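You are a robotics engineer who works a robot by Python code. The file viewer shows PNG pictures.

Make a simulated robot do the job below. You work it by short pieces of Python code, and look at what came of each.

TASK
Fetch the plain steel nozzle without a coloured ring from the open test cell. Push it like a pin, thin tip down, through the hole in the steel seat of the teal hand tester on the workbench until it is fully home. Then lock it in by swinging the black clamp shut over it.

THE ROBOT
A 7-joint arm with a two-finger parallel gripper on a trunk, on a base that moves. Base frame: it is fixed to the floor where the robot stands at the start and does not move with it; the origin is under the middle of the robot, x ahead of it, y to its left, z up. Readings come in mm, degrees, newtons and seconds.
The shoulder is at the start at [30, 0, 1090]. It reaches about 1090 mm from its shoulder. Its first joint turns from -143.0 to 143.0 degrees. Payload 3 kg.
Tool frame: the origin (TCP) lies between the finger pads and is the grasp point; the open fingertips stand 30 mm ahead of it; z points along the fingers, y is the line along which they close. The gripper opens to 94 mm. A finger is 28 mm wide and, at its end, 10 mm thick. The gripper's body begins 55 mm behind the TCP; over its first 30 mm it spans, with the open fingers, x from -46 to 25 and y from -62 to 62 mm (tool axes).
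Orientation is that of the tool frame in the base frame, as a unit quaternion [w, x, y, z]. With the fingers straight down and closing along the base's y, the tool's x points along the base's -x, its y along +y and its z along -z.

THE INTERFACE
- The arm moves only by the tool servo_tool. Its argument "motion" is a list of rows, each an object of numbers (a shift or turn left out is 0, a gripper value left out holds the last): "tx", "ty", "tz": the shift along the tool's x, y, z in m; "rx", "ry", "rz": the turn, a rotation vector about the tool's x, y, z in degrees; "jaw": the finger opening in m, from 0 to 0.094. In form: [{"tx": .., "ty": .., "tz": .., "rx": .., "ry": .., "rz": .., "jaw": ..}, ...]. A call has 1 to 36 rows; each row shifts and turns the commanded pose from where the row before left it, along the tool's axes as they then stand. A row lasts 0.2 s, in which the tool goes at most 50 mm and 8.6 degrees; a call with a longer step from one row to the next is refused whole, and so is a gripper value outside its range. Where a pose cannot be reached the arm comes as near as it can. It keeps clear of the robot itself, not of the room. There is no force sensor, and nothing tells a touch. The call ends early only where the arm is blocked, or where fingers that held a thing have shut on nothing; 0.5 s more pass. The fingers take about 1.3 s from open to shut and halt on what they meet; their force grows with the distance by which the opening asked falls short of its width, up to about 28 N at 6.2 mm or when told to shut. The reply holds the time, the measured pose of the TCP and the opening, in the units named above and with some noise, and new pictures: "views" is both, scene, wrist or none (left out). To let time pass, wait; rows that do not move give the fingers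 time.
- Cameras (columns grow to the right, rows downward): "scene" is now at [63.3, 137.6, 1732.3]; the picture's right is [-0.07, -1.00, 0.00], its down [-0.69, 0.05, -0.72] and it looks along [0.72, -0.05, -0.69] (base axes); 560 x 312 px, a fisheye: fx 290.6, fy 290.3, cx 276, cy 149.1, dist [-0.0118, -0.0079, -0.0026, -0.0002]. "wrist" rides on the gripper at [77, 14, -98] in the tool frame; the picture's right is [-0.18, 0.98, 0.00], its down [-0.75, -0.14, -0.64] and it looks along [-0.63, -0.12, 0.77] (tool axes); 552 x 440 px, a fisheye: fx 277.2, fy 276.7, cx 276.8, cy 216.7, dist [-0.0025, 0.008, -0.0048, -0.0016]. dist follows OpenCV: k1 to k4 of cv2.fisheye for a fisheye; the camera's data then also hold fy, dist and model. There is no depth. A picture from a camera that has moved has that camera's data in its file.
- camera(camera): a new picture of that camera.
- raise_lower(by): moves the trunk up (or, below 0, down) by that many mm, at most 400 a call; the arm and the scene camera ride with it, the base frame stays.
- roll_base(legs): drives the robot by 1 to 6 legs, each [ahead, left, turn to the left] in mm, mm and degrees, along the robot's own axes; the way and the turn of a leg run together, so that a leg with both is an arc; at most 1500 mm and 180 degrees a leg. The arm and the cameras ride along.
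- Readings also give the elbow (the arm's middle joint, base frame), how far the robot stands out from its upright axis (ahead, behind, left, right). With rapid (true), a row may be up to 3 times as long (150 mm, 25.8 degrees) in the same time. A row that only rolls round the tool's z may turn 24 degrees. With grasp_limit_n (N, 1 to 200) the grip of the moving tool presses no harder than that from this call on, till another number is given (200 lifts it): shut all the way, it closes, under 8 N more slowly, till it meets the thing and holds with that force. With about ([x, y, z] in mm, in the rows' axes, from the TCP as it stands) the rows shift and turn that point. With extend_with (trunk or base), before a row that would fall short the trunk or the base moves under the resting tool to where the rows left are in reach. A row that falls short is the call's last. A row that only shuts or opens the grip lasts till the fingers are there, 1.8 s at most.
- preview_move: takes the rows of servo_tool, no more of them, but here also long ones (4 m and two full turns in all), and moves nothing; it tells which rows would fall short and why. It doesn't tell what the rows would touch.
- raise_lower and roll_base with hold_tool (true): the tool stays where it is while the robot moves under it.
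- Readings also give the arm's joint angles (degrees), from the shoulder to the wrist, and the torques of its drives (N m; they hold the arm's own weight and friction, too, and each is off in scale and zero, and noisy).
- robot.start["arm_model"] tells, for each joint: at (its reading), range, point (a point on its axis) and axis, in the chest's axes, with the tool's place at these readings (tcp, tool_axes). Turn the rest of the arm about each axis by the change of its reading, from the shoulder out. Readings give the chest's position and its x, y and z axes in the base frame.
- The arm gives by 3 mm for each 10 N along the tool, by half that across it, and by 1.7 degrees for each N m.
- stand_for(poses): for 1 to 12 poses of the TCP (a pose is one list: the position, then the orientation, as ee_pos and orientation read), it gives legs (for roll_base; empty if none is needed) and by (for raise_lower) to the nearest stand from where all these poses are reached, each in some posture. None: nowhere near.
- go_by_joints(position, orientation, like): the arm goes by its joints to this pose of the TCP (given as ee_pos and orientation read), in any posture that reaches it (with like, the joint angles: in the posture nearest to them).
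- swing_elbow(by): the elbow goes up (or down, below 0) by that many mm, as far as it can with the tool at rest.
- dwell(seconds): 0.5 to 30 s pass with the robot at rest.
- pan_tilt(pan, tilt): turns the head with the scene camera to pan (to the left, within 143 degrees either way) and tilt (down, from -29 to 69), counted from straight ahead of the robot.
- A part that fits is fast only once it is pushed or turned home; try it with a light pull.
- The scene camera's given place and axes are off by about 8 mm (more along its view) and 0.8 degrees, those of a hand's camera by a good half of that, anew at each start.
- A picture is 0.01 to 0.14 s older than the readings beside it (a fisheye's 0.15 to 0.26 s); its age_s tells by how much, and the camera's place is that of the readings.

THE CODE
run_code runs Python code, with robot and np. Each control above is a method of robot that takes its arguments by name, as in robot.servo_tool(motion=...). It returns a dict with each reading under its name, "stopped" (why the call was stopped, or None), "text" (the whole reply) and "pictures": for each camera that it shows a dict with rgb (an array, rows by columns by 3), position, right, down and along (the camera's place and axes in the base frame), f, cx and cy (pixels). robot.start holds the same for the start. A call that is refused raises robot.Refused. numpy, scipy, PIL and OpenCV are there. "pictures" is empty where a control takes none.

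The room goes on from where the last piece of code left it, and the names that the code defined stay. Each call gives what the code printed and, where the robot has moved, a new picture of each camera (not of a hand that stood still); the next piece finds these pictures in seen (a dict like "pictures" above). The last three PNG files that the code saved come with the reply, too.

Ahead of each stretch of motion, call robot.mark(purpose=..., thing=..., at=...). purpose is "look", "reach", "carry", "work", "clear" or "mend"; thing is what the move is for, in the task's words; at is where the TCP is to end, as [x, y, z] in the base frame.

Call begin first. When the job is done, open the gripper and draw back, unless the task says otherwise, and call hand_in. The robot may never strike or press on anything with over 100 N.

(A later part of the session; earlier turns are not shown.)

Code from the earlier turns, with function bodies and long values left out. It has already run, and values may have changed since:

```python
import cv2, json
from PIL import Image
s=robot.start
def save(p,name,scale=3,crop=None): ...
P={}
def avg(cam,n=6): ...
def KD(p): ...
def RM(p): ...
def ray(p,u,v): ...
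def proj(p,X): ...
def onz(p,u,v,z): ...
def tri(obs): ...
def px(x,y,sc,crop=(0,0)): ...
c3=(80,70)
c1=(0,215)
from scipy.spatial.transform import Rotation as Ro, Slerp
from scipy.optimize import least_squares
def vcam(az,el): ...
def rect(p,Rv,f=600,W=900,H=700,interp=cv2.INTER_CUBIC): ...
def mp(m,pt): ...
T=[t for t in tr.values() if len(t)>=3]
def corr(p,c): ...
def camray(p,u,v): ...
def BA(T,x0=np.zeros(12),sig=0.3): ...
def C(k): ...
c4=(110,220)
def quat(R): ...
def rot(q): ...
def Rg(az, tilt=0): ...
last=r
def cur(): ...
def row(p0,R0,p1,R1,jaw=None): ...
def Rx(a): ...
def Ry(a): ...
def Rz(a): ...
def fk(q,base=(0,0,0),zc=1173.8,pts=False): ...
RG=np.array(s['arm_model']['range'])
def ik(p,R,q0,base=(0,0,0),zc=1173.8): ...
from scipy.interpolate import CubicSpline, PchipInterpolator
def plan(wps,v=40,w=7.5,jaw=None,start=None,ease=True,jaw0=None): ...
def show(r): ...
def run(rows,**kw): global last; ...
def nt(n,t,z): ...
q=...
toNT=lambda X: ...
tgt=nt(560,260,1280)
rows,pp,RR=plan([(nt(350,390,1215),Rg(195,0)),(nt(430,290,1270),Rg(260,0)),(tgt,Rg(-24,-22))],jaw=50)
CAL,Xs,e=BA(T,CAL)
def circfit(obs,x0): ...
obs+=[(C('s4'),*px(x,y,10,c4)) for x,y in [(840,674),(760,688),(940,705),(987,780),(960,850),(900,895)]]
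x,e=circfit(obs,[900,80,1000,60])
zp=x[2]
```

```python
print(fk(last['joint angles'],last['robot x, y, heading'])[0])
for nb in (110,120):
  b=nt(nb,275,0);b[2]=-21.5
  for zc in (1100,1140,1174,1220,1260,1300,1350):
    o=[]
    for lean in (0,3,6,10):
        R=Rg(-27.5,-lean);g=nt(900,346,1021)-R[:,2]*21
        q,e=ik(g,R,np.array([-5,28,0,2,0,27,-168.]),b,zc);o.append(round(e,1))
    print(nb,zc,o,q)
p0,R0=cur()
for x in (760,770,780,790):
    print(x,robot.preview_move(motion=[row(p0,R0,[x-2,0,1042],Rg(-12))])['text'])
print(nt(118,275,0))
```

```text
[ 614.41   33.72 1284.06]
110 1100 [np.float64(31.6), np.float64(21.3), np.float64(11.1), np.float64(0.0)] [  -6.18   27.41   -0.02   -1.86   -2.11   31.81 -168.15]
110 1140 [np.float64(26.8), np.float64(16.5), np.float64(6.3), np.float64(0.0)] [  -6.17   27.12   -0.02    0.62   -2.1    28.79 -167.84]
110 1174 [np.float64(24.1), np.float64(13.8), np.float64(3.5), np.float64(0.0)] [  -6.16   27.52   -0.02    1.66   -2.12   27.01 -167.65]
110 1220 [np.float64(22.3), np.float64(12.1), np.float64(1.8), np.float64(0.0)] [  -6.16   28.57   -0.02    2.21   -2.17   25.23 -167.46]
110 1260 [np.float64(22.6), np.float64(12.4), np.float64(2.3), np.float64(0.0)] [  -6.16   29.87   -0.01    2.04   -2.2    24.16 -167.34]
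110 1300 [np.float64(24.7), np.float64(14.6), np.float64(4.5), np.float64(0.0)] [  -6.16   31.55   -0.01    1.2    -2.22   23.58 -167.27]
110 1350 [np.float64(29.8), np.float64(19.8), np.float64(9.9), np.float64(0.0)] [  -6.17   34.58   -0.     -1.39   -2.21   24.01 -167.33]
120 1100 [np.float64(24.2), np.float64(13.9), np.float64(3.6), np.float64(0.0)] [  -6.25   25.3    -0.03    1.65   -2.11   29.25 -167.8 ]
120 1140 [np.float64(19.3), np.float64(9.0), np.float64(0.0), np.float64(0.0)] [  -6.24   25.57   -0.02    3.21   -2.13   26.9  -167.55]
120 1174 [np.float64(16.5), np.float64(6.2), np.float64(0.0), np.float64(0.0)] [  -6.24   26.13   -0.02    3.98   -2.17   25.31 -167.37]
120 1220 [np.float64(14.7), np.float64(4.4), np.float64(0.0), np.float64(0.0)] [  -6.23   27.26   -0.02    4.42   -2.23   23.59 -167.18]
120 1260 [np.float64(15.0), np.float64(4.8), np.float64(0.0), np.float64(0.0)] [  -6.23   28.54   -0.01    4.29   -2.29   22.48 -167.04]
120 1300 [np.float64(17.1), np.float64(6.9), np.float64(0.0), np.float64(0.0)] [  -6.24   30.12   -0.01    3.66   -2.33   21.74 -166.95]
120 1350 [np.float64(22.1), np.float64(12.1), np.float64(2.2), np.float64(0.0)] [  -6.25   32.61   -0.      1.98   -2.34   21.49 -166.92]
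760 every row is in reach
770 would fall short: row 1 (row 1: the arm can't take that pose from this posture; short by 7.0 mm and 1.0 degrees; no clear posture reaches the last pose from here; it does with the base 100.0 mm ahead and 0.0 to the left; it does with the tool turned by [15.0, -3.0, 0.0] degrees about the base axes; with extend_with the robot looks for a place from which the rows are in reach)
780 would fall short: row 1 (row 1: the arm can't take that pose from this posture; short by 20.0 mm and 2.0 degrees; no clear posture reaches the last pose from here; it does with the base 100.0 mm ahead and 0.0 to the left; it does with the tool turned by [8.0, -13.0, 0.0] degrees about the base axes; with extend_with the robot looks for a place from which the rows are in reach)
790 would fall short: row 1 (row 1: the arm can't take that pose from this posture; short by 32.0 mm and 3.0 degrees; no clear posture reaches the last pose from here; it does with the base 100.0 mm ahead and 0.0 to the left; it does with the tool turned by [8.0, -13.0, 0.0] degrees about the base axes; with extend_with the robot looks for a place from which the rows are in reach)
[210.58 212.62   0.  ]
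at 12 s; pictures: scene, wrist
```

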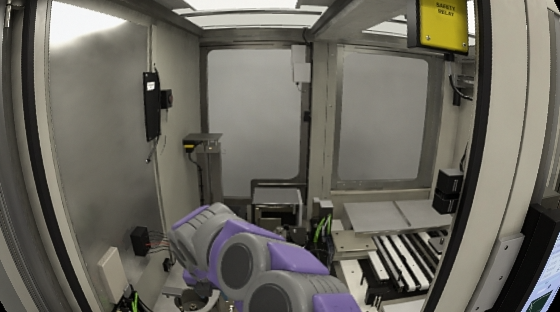

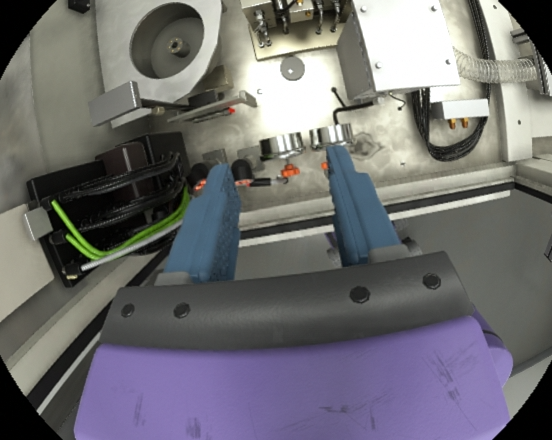

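```python
def saveg(p,name,scale,crop,g=0.6,interp=cv2.INTER_CUBIC,pts=None):
    im=p['f32'] if 'f32' in p else p['rgb'].astype(np.float32)
    im=cv2.resize(im[crop[1]:crop[3],crop[0]:crop[2]],None,fx=scale,fy=scale,interpolation=interp)
    im=np.ascontiguousarray((255*(np.clip(im,0,255)/255.)**g).astype(np.uint8))
    if pts is not None:
        for u,v in np.atleast_2d(proj(p,pts)):
            cv2.circle(im,(int(round((u-crop[0]+.5)*scale-.5)),int(round((v-crop[1]+.5)*scale-.5))),2,(255,0,0),-1)
    Image.fromarray(im).save(name)
saveg(C('s3'),'a.png',8,(270,200,430,290),pts=[nt(390,t,z) for t in range(-800,0,50) for z in (0,100,200)])
saveg(C('w0'),'b.png',5,(60,0,380,110),pts=[nt(390,t,z) for t in range(-500,900,50) for z in (0,100,200)])
saveg(C('s0'),'c.png',8,(120,220,280,312),pts=[nt(390,t,z) for t in range(300,1500,50) for z in (0,100,200)])
```

```text
at 12 s; pictures: a.png, b.png, c.png
```

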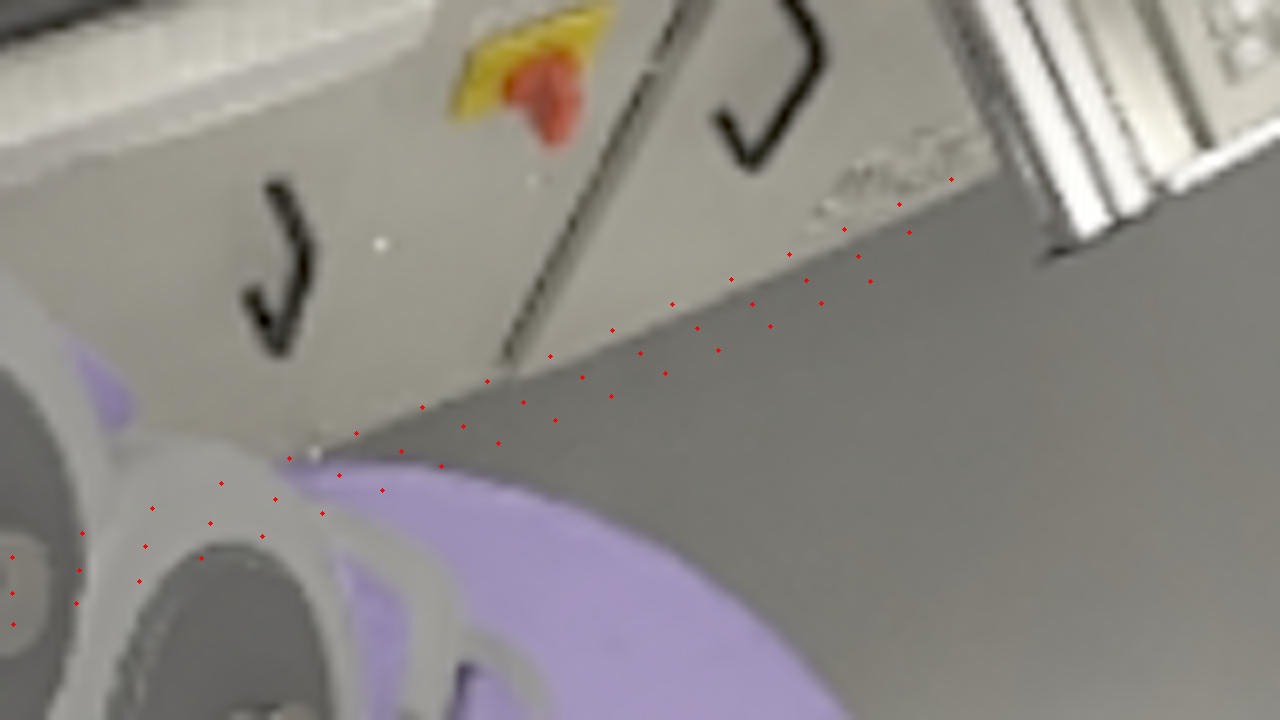

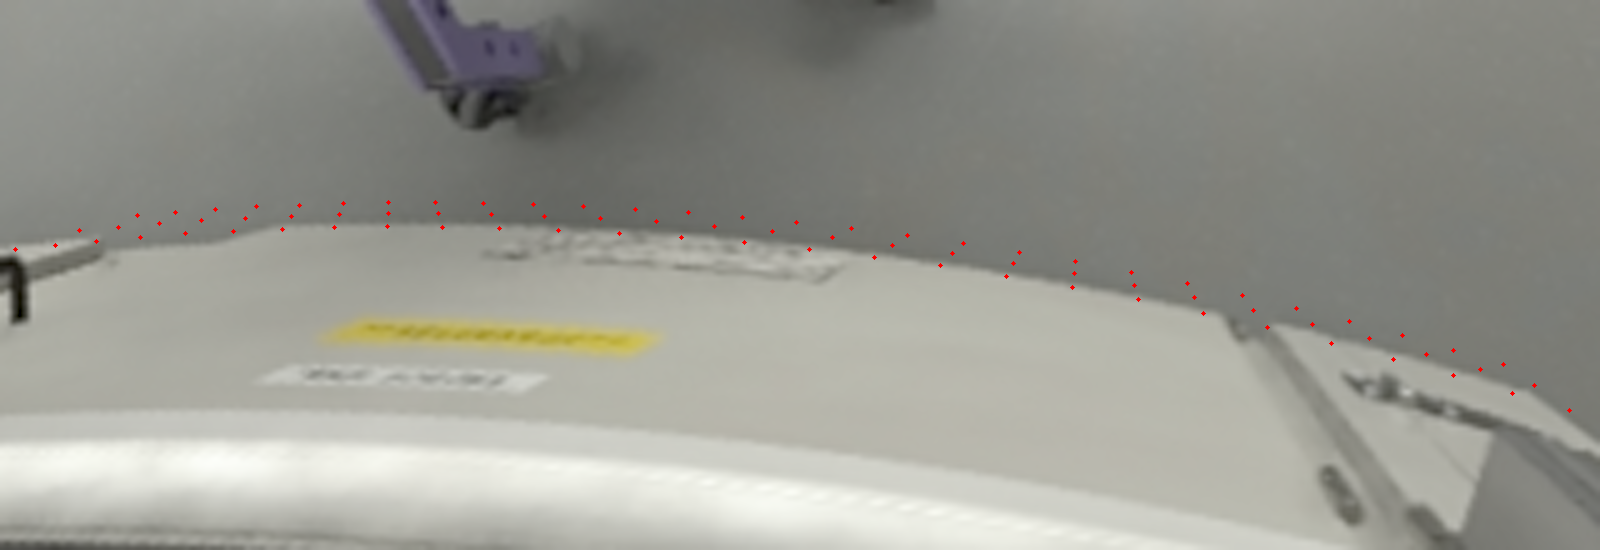

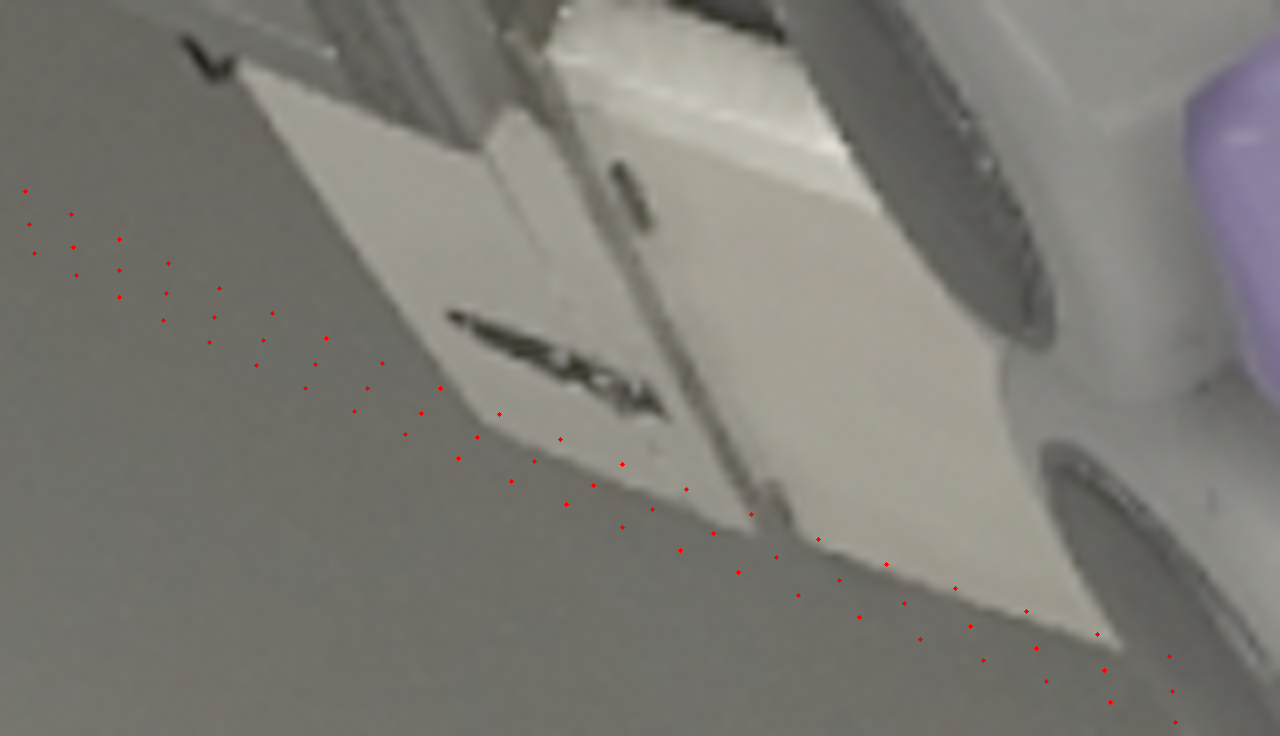

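```python
def leg(b0,b1):
    th=b1[2]-b0[2];d=np.array([b1[0]-b0[0],b1[1]-b0[1],0]);a=Rz(-b0[2]-th/2)@d/np.sinc(np.radians(th)/2/np.pi)
    return [float(a[0]),float(a[1]),float(th)]
b1=nt(123,270,0);b1[2]=-21.5
L=leg(last['robot x, y, heading'],b1);print(L)
robot.mark(purpose="reach",thing="plain steel nozzle",at=nt(742,305,1282).tolist())
last=robot.roll_base(legs=[L]);show(last);print(toNT(np.r_[last['robot x, y, heading'][:2],0]))
P['s6']=avg('scene');P['w2']=avg('wrist');save(P['s6'],'a.png');save(P['w2'],'b.png',2.5)
```

```text
[174.42313534262456, 243.96183488303726, -21.5]
stopped None
time_s 14.8
ee_pos [801.7, 23.6, 1280.9]
orientation [0.074, 0.906, -0.378, 0.176]
opening 50.0
joint angles [-31.2, 7.3, 17.3, 17.9, -48.6, 22.7, -131.0]
joint torques [-0.46, -11.67, -7.8, -8.45, -0.44, 0.02, -0.15]
robot x, y, heading [215.6, 212.3, -21.1]
stands out [663.0, 300.0, 262.0, 265.0]
chest position [214.9, 214.5, 1174.4]
[122.79 276.55   0.  ]
at 15 s; pictures: scene, wrist, a.png, b.png
```

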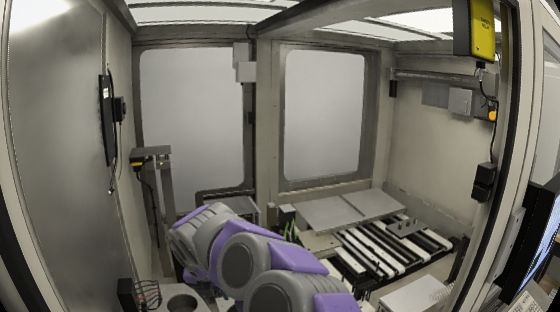

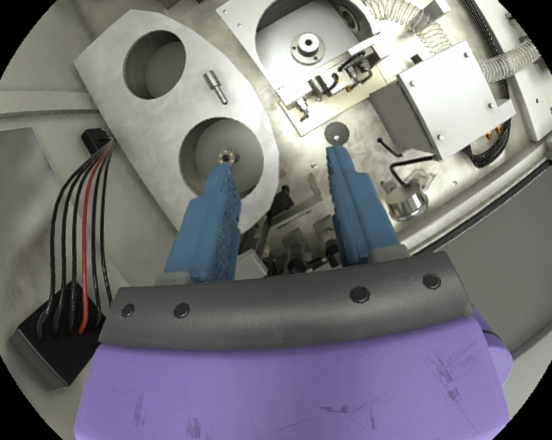

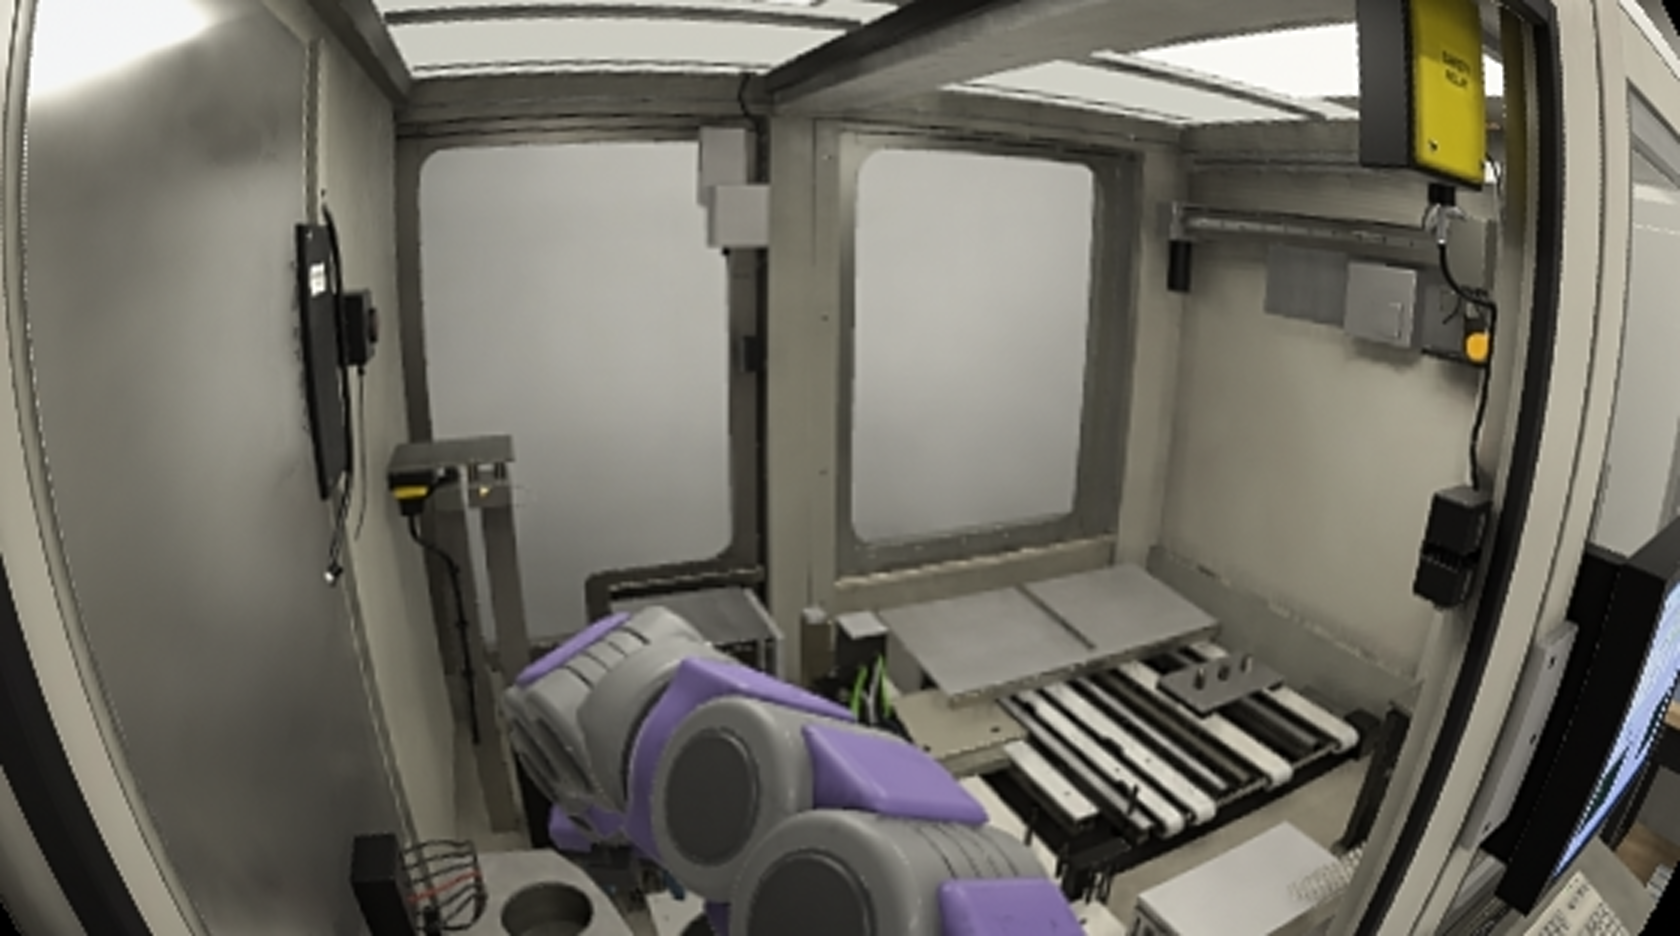

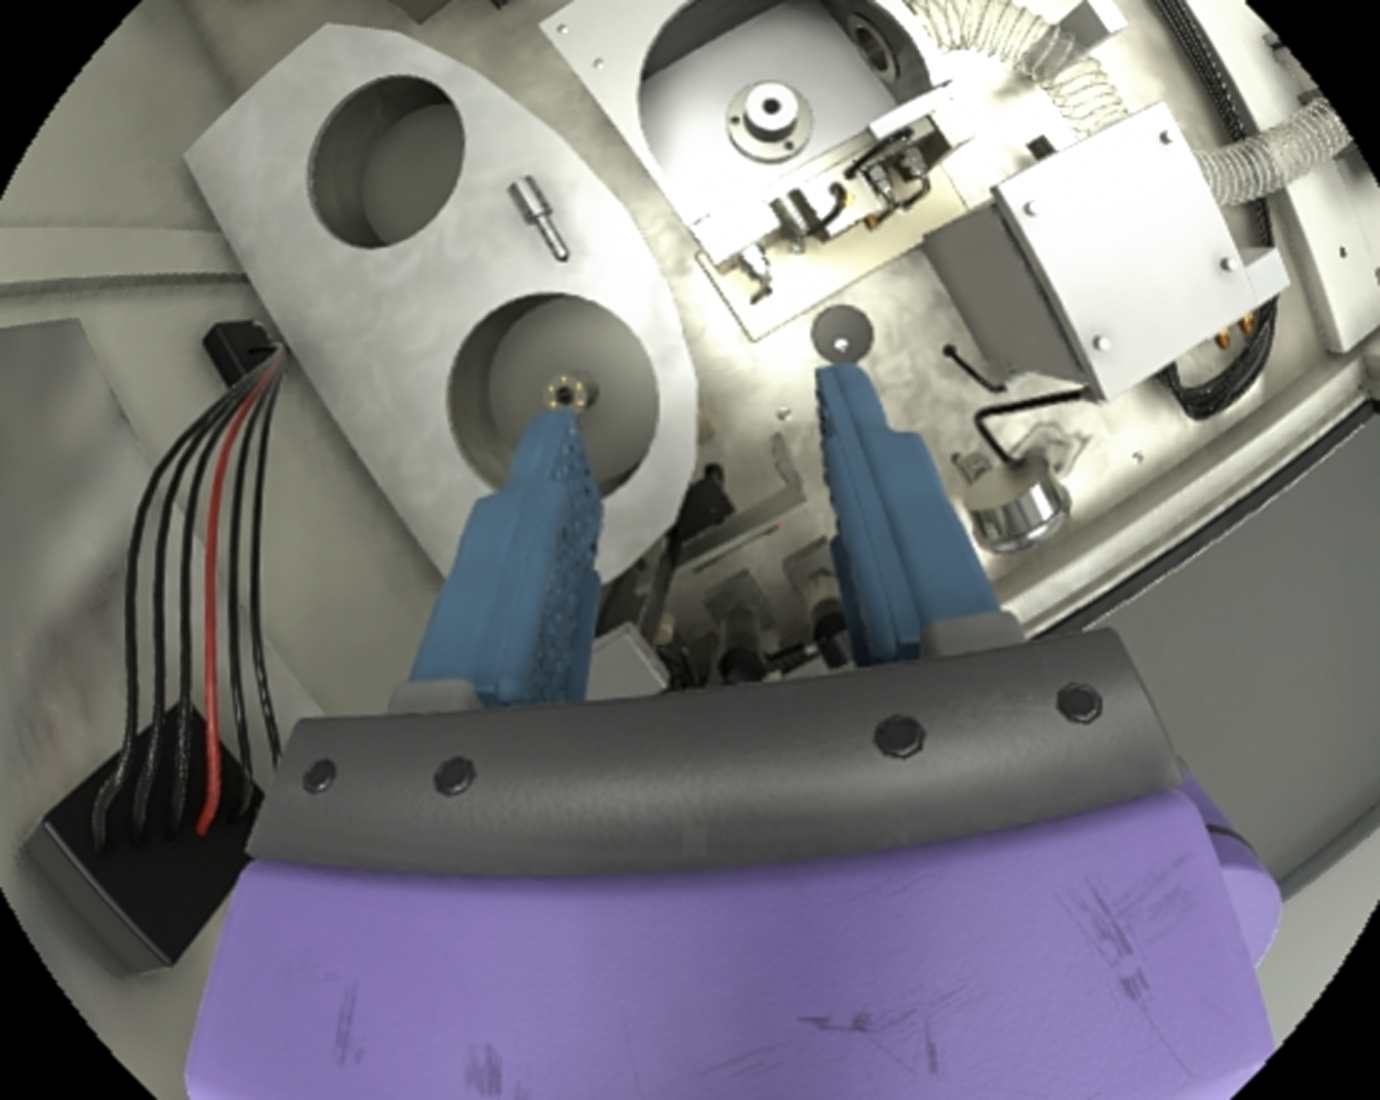

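```python
saveg(C('w2'),'a.png',16,(185,58,249,116),g=1.2)
saveg(C('s6'),'b.png',16,(375,205,440,250),g=.8)
i0=len(T)-7
for i,(x,y) in {0:(1228,264),1:(1165,137),2:(1102,342),3:(1031,207),5:(1137,457),6:(565,395)}.items():
    print(i,proj(C('w2'),Xs[i0+i])-px(x,y,2.5))
```

```text
0 [-2.31 -2.13]
1 [-1.12 -1.79]
2 [-2.38 -2.28]
3 [-1.84 -2.07]
5 [-16.65 -49.21]
6 [ 0.42 -0.3 ]
at 15 s; pictures: a.png, b.png
```

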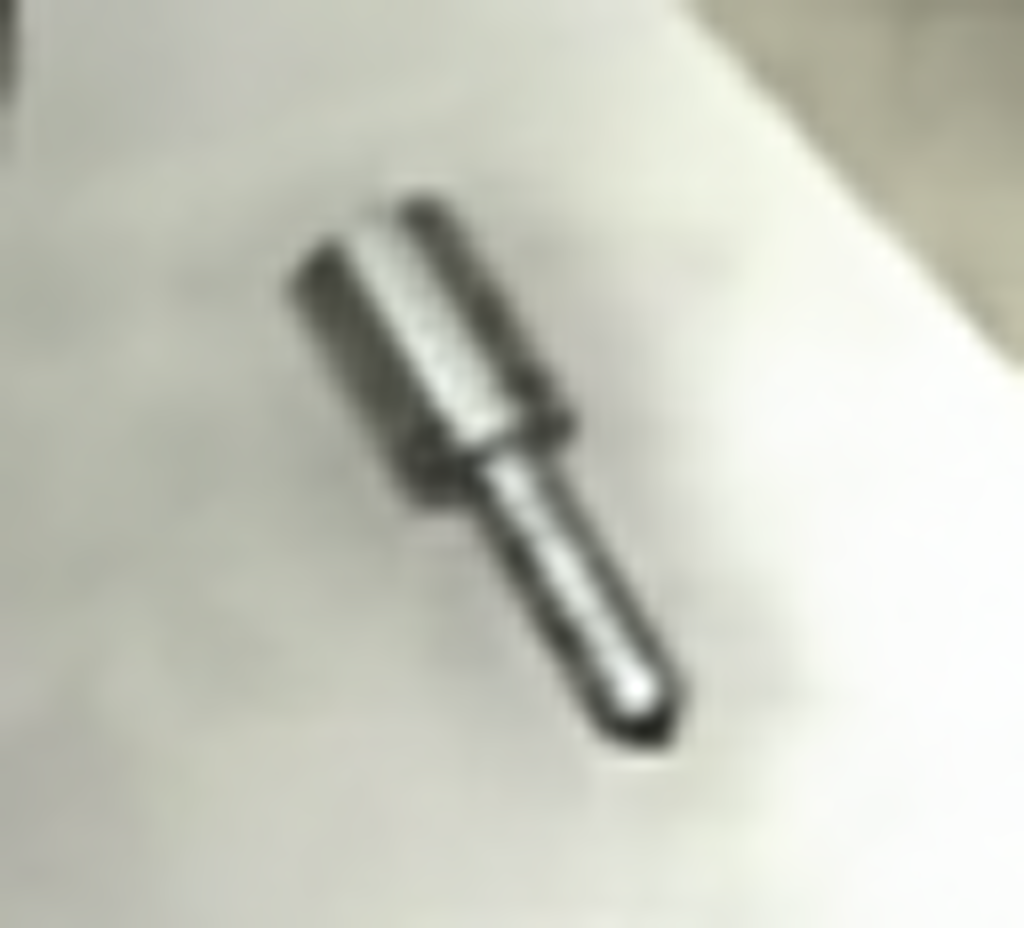

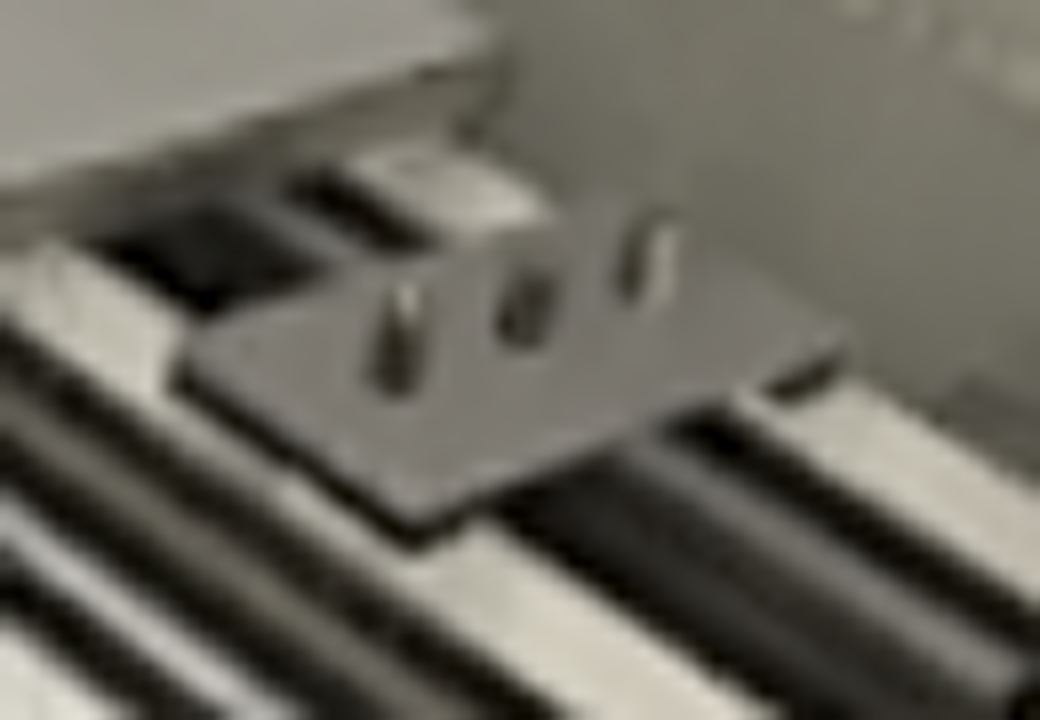

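```python
cc=(185,58)
A=onz(C('w2'),*px(362,235,16,cc),1020);B=onz(C('w2'),*px(658,745,16,cc),1020);S=onz(C('w2'),*px(497,466,16,cc),1020)
print(A,B,S,np.linalg.norm(A-B),np.linalg.norm(A-S),np.degrees(np.arctan2(*(A-B)[[1,0]])),toNT(A))
print(np.linalg.norm(onz(C('w2'),*px(350,400,16,cc),1020)-onz(C('w2'),*px(507,305,16,cc),1020)),np.linalg.norm(onz(C('w2'),*px(535,628,16,cc),1020)-onz(C('w2'),*px(620,578,16,cc),1020)))
az=np.degrees(np.arctan2(*(A-B)[[1,0]]));ax=(A-B)/np.linalg.norm(A-B)
for lean in (2,4,6,8):
    R=Rg(az,-lean);g=A-ax*9-R[:,2]*23
    rows,pp,RR=plan([(g+[0,0,70]-ax*12,Rg(az,-lean-3)),(g,R)],jaw=40)
    print(lean,g,len(rows),robot.preview_move(motion=rows)['text'])
```

```text
[ 968.8    -8.91 1020.  ] [ 918.19   15.87 1020.  ] [ 945.36    2.52 1020.  ] 56.35559374803022 26.07770443620393 -26.08450072187227 [ 904.66  346.78 1020.  ]
16.495219100629633 8.804189621064518
2 [ 960.     -4.6  1042.99] 9 would fall short: row 8, 9 (row 8: the arm can't take that pose from this posture; short by 17.0 mm and 1.0 degrees; no clear posture reaches the last pose from here; it does with the base 100.0 mm ahead and 0.0 to the left; it does with the tool turned by [13.0, -7.0, 1.0] degrees about the base axes; with extend_with the robot looks for a place from which the rows are in reach)
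4 [ 959.28   -4.24 1042.94] 9 every row is in reach
6 [ 958.56   -3.89 1042.87] 9 every row is in reach
8 [ 957.85   -3.54 1042.78] 9 every row is in reach
at 15 s; pictures: scene, wrist
```

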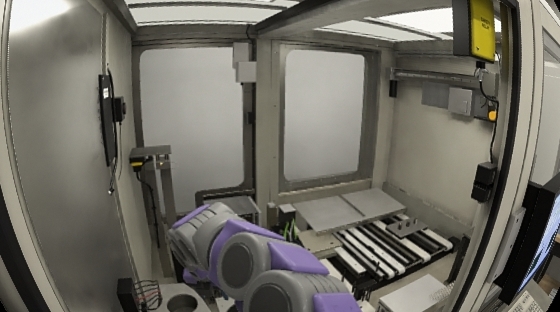

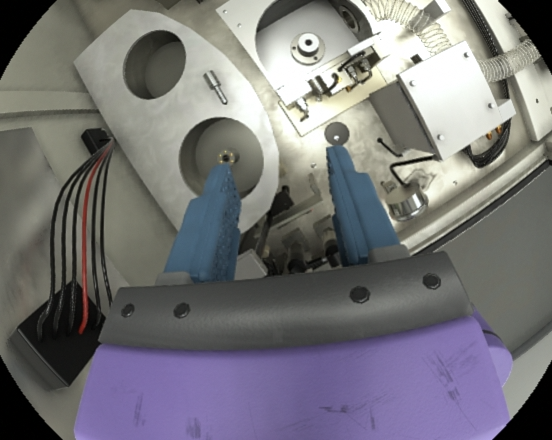

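```python
R=Rg(az,-5);g=A-ax*9-R[:,2]*23
tgt=g+[0,0,45]-ax*7
rows,pp,RR=plan([(g+[0,0,150]-ax*55,Rg(az-7,-13)),(tgt,Rg(az,-6))],jaw=40,v=30)
print(robot.preview_move(motion=rows)['text'])
robot.mark(purpose="reach",thing="plain steel nozzle",at=g.tolist())
run(rows);print(tgt)
P['w3']=avg('wrist');saveg(C('w3'),'b.png',5,(170,80,410,300),g=1,pts=[A,B,S])
```

```text
every row is in reach
stopped None
time_s 18.0
ee_pos [950.3, -2.1, 1090.9]
orientation [0.011, 0.973, -0.226, 0.051]
opening 39.8
joint angles [-13.8, 25.9, 5.5, 1.3, -2.9, 30.2, -172.4]
joint torques [-0.78, -17.39, -0.31, -6.4, 0.07, -0.25, -0.16]
robot x, y, heading [215.5, 211.9, -21.1]
stands out [857.0, 299.0, 262.0, 266.0]
chest position [216.1, 213.7, 1174.3]
[ 952.63   -0.99 1087.91]
at 18 s; pictures: scene, wrist, b.png
```

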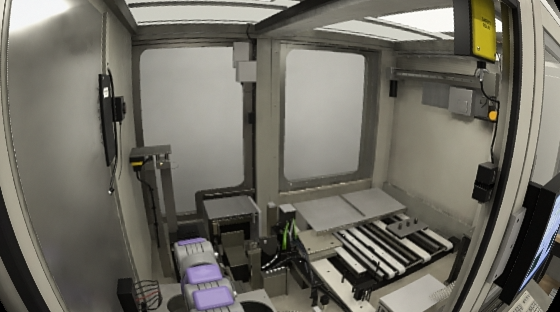

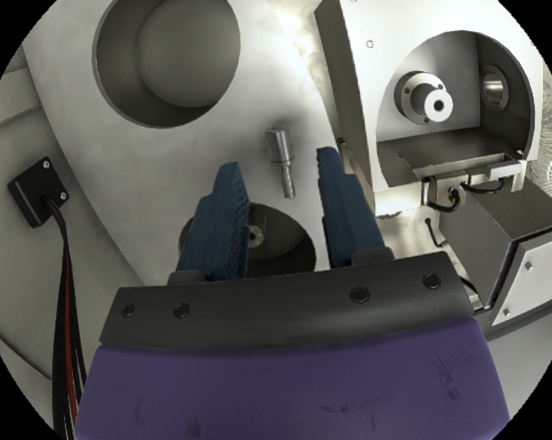

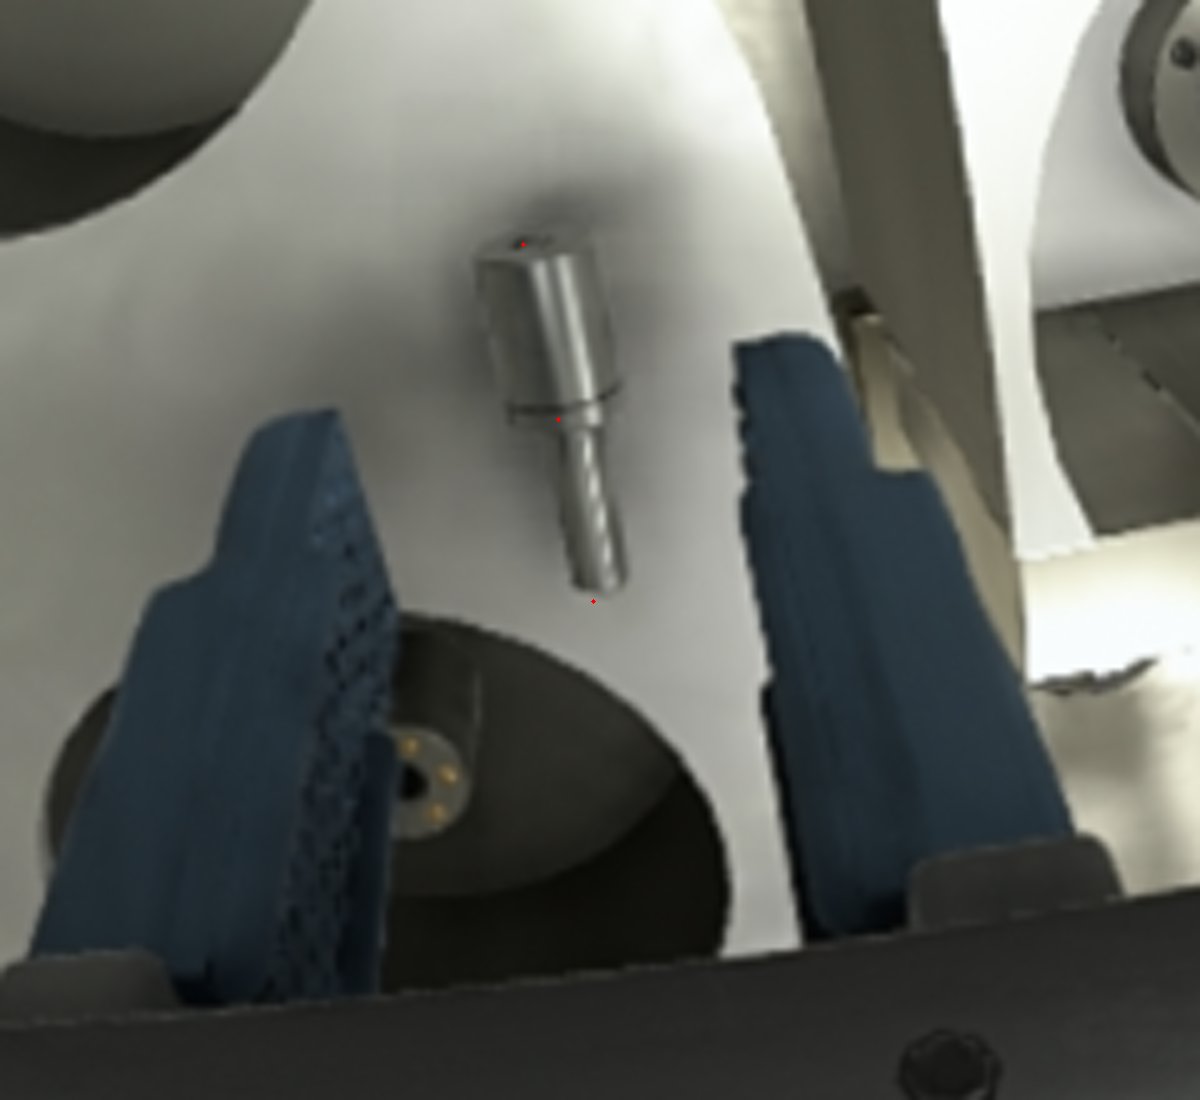

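```python
def intool(p,pos,R):
    q=dict(p);q['position']=R.T@(p['position']-pos)
    for k in ['right','down','along']:q[k]=R.T@p[k]
    return q
def avg(cam,n=6):
    rs=[robot.camera(camera=cam) for _ in range(n)];ps=[r['pictures'][cam] for r in rs]
    p=dict(ps[-1]); p['f32']=np.mean([q['rgb'].astype(np.float32) for q in ps],0); p['rgb']=p['f32'].round().astype(np.uint8)
    for k in ['position','right','down','along']: p[k]=np.mean([q[k] for q in ps],0)
    p['read']={k:v for k,v in rs[-1].items() if k not in('pictures',)}
    return p
t_=avg('wrist');print(t_['read']);print(t_['position'],P['w3']['position'],last['pictures'].keys())
W=intool(P['w3'],*cur());print(W['position'],RM(W))
W0=intool(s['pictures']['wrist'],np.array(s['ee_pos']),rot(s['orientation']));print(W0['position'],RM(W0))
ims=[]
for k,op in [('w0',94),('w2',50),('w3',39.8)]:
    Wk=dict(W);Wk['f32']=P[k]['f32'];Wk=corr(Wk,CAL[6:])
    saveg(Wk,'t.png',6,(160,130,420,220),g=.7,pts=[[x,sg*op/2,z] for x in (-14,14) for sg in(-1,1) for z in (30,20,10,0)])
    ims.append(np.array(Image.open('t.png')))
Image.fromarray(np.vstack(ims)).save('a.png')
saveg(C('w3'),'b.png',14,(245,118,315,208),g=.9)
```

```text
{'stopped': None, 'text': 'taken', 'taken': ''}
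[1003.3  -44.2 1196. ] [1003.3  -44.2 1196. ] dict_keys([])
[ 76.72  14.26 -97.66] [[-0.18 -0.76 -0.63]
 [ 0.98 -0.14 -0.12]
 [ 0.   -0.64  0.77]]
[ 76.49  15.   -97.15] [[-0.18 -0.75 -0.63]
 [ 0.98 -0.14 -0.12]
 [ 0.   -0.64  0.77]]
at 18 s; pictures: t.png, a.png, b.png
```

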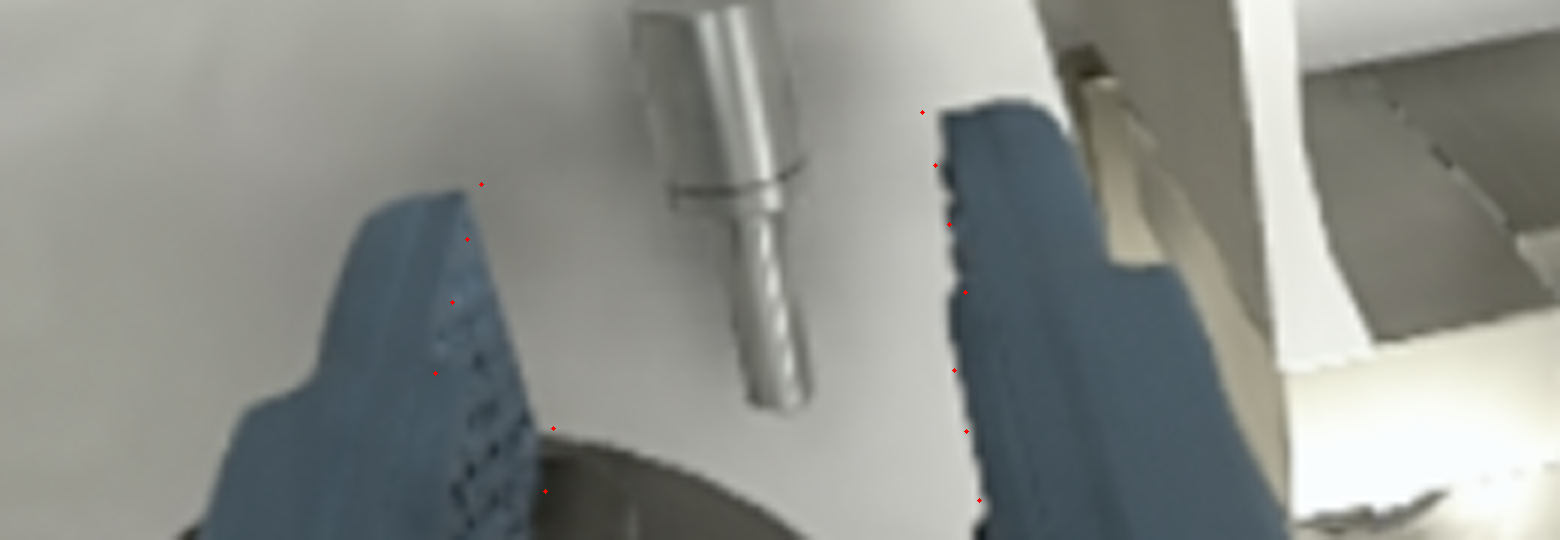

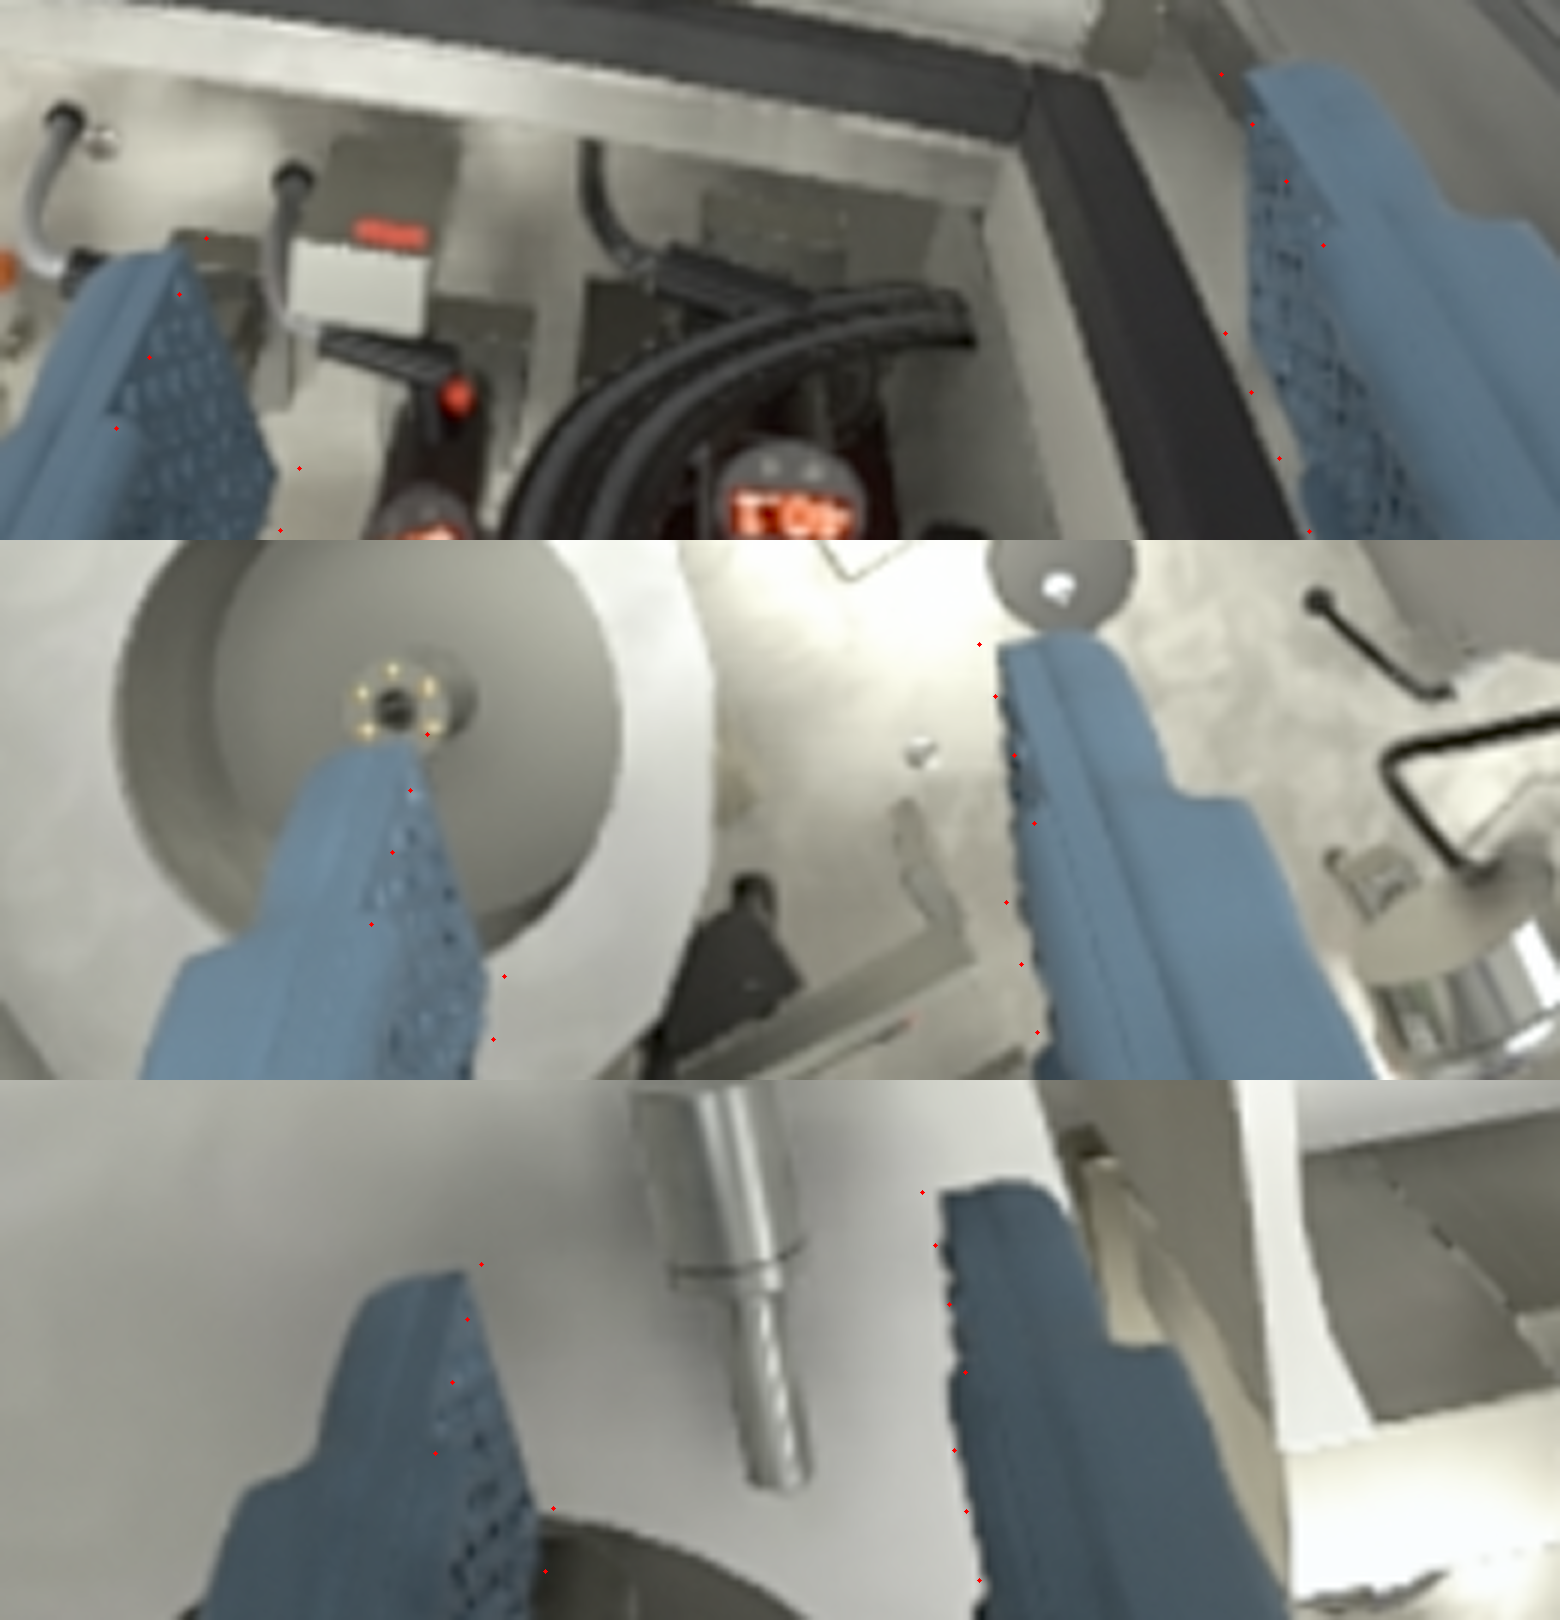

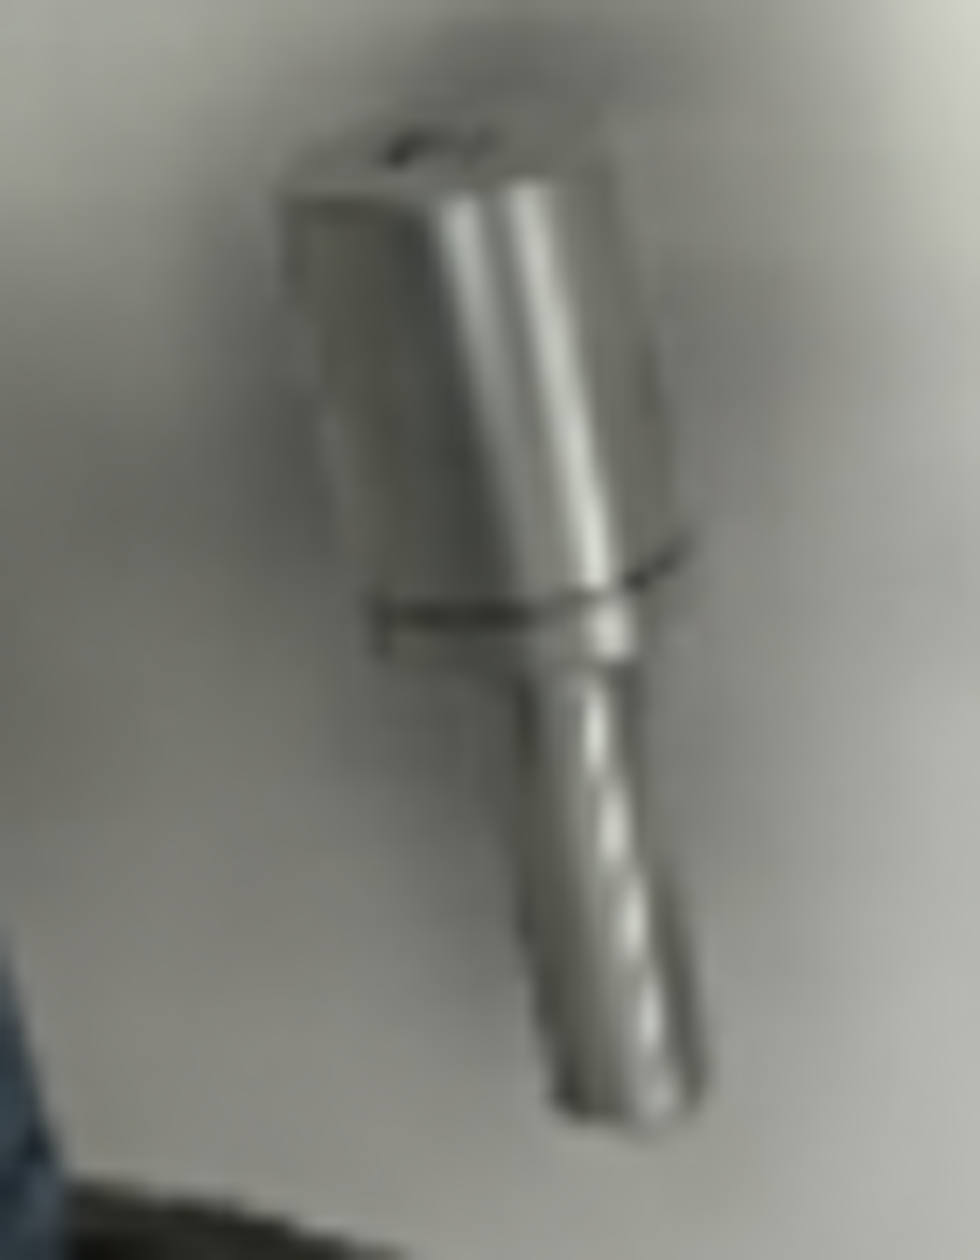

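```python
tipobs=[(94,-1,178,243),(94,1,1246,72),(50,-1,408,741-540),(50,1,998,647-540),(39.8,-1,463,191),(39.8,1,941,111)]
tipobs2=[(94,-1,277,472),(94,1,1250,335),(50,-1,488,985-540),(39.8,-1,540,435)]
WT=dict(W);WT['position']=np.array([76.7,14.4,-97.6])
def ftip(c,d):
    Wk=corr(WT,c);o=[]
    for L,x in ((tipobs,14),(tipobs2,-14)):
        for op,sg,u,v in L:o+=list((proj(Wk,[x,sg*(op/2+d),30])-px(u,v,6,(160,130)))/(.5 if x>0 else 1.))
    return np.array(o)
so=least_squares(lambda x:np.r_[ftip(x[:6],x[6]),(x[:3]-CAL[6:9])/.2,x[3:6]/3],np.zeros(7));print(so.x,so.fun)
CW=so.x[:6]
def edgepts(p,X,rad,angs,span=4,sign=1):
    g=cv2.cvtColor(p['f32'],cv2.COLOR_RGB2GRAY);out=[]
    from scipy.ndimage import map_coordinates
    for a in np.radians(angs):
        e=np.array([np.cos(a),np.sin(a),0]);u=proj(p,X+rad*e);tn=proj(p,X+rad*e+np.cross([0,0,1],e)*.1)-u;d=np.array([tn[1],-tn[0]]);d/=np.linalg.norm(d)
        if d@(proj(p,X+(rad+1)*e)-u)<0:d=-d
        if not(6<u[0]<g.shape[1]-6 and 6<u[1]<g.shape[0]-6):continue
        ss=np.arange(-span,span,.1);pr=map_coordinates(g,[u[1]+ss*d[1],u[0]+ss*d[0]],order=3);gr=sign*np.gradient(pr);i=gr.argmax()
        if 3<i<len(ss)-3: out.append((p,*(u+ss[i]*d)))
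    return out
for cw_ in (CW,CAL[6:],np.zeros(6)):
    w2=corr(P['w2'],cw_);w3=corr(P['w3'],cw_)
    x,_=circfit([(w2,*px(a,b,2.5)) for a,b in [(308,180),(345,98),(410,75),(465,140),(430,222),(370,247)]]+[(w3,a,b) for a,b in [(93,55),(110,108),(160,128),(215,103),(240,40)]],[1050,20,1011,55])
    obs=edgepts(w2,x[:3],x[3],range(0,360,6))+edgepts(w3,x[:3],x[3],range(0,360,6))
    x,e=circfit(obs,x);print(x,e.std())
    print(' post',tri([(w2,*px(394,707-540,6,(160,130))),(w3,*px(409,780,5,(170,80)))]))
    print(' head',tri([(w2,*px(362,235,16,cc)),(w3,*px(445,152,14,(245,118)))]))
    zc=x[2]+8.7
    a=onz(w3,*px(445,152,14,(245,118)),zc);b=onz(w3,*px(627,1085,14,(245,118)),zc);print(a,b,np.degrees(np.arctan2(*(a-b)[[1,0]])),np.linalg.norm(onz(w3,*px(320,400,14,(245,118)),zc)-onz(w3,*px(655,350,14,(245,118)),zc)))
```

```text
[-0.11 -0.05 -0.19 -1.44 -0.51 -1.    1.09] [ 1.24  0.45  0.35  0.41 -0.51 -0.52  0.19 -1.09 -0.48 -0.62 -0.44  0.26
  0.32  1.11 -0.3   0.54 -0.17  0.23 -0.42  0.62 -0.18  0.1  -0.12 -0.48
 -0.17 -0.33]
[1063.27   21.87 1007.1    58.16] 0.49584084809945395
 post (array([882.14,  90.04, 970.03]), [array([ 0.9, -0.5]), array([-1.6,  0.5])])
 head (array([ 967.61,   -8.96, 1018.37]), [array([ 0.4, -0.3]), array([-0.9,  0.3])])
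[ 966.9    -9.09 1015.8 ] [ 919.84   13.78 1015.8 ] -25.91254380892022 16.568390001008535
[1064.75   21.49 1009.33   58.6 ] 0.5212827873960948
 post (array([882.47,  89.92, 972.45]), [array([ 0.9, -0.5]), array([-1.5,  0.4])])
 head (array([ 968.3 ,   -9.56, 1020.7 ]), [array([ 0.4, -0.3]), array([-1. ,  0.4])])
[ 967.56   -9.71 1018.03] [ 920.1    13.38 1018.03] -25.94147551737414 16.721703820260284
[1061.66   20.36 1006.42   58.08] 0.4167058544354974
 post (array([880.72,  88.81, 968.99]), [array([ 0.8, -0.5]), array([-1.3,  0.4])])
 head (array([ 965.91,  -10.24, 1017.42]), [array([ 0.2, -0.2]), array([-0.5,  0.2])])
[ 965.34  -10.14 1015.12] [ 918.37   12.81 1015.12] -26.040173781597062 16.56237864705431
at 18 s; pictures: none, as the robot has not moved
```

```python
CAL[6:]=CW
az=-26;ax=Rz(az)[:,0];A=np.array([967.1,-9.1,1017.])
R=Rg(az,-5);g=A-ax*4.5-R[:,2]*23.5;print(g)
rows,pp,RR=plan([(g,R)],v=16)
pv=robot.preview_move(motion=rows)['text'];print(pv)
if 'every row' in pv:
    robot.mark(purpose="reach",thing="plain steel nozzle",at=g.tolist())
    run(rows)
    P['w4']=avg('wrist');saveg(C('w4'),'b.png',8,(220,120,360,270),g=.8,pts=[A,A-ax*26,A-ax*56])
```

```text
[ 961.21   -6.23 1040.41]
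every row is in reach
stopped None
time_s 19.5
ee_pos [962.4, -1.8, 1041.7]
orientation [0.011, 0.973, -0.227, 0.046]
opening 40.4
joint angles [-4.2, 29.0, -1.0, -1.2, -1.0, 30.9, -168.9]
joint torques [-0.55, -7.95, 1.91, -1.56, -0.14, 1.49, -0.12]
robot x, y, heading [215.6, 212.0, -21.1]
stands out [870.0, 299.0, 262.0, 265.0]
chest position [215.7, 213.6, 1174.3]
at 19 s; pictures: scene, wrist, b.png
```

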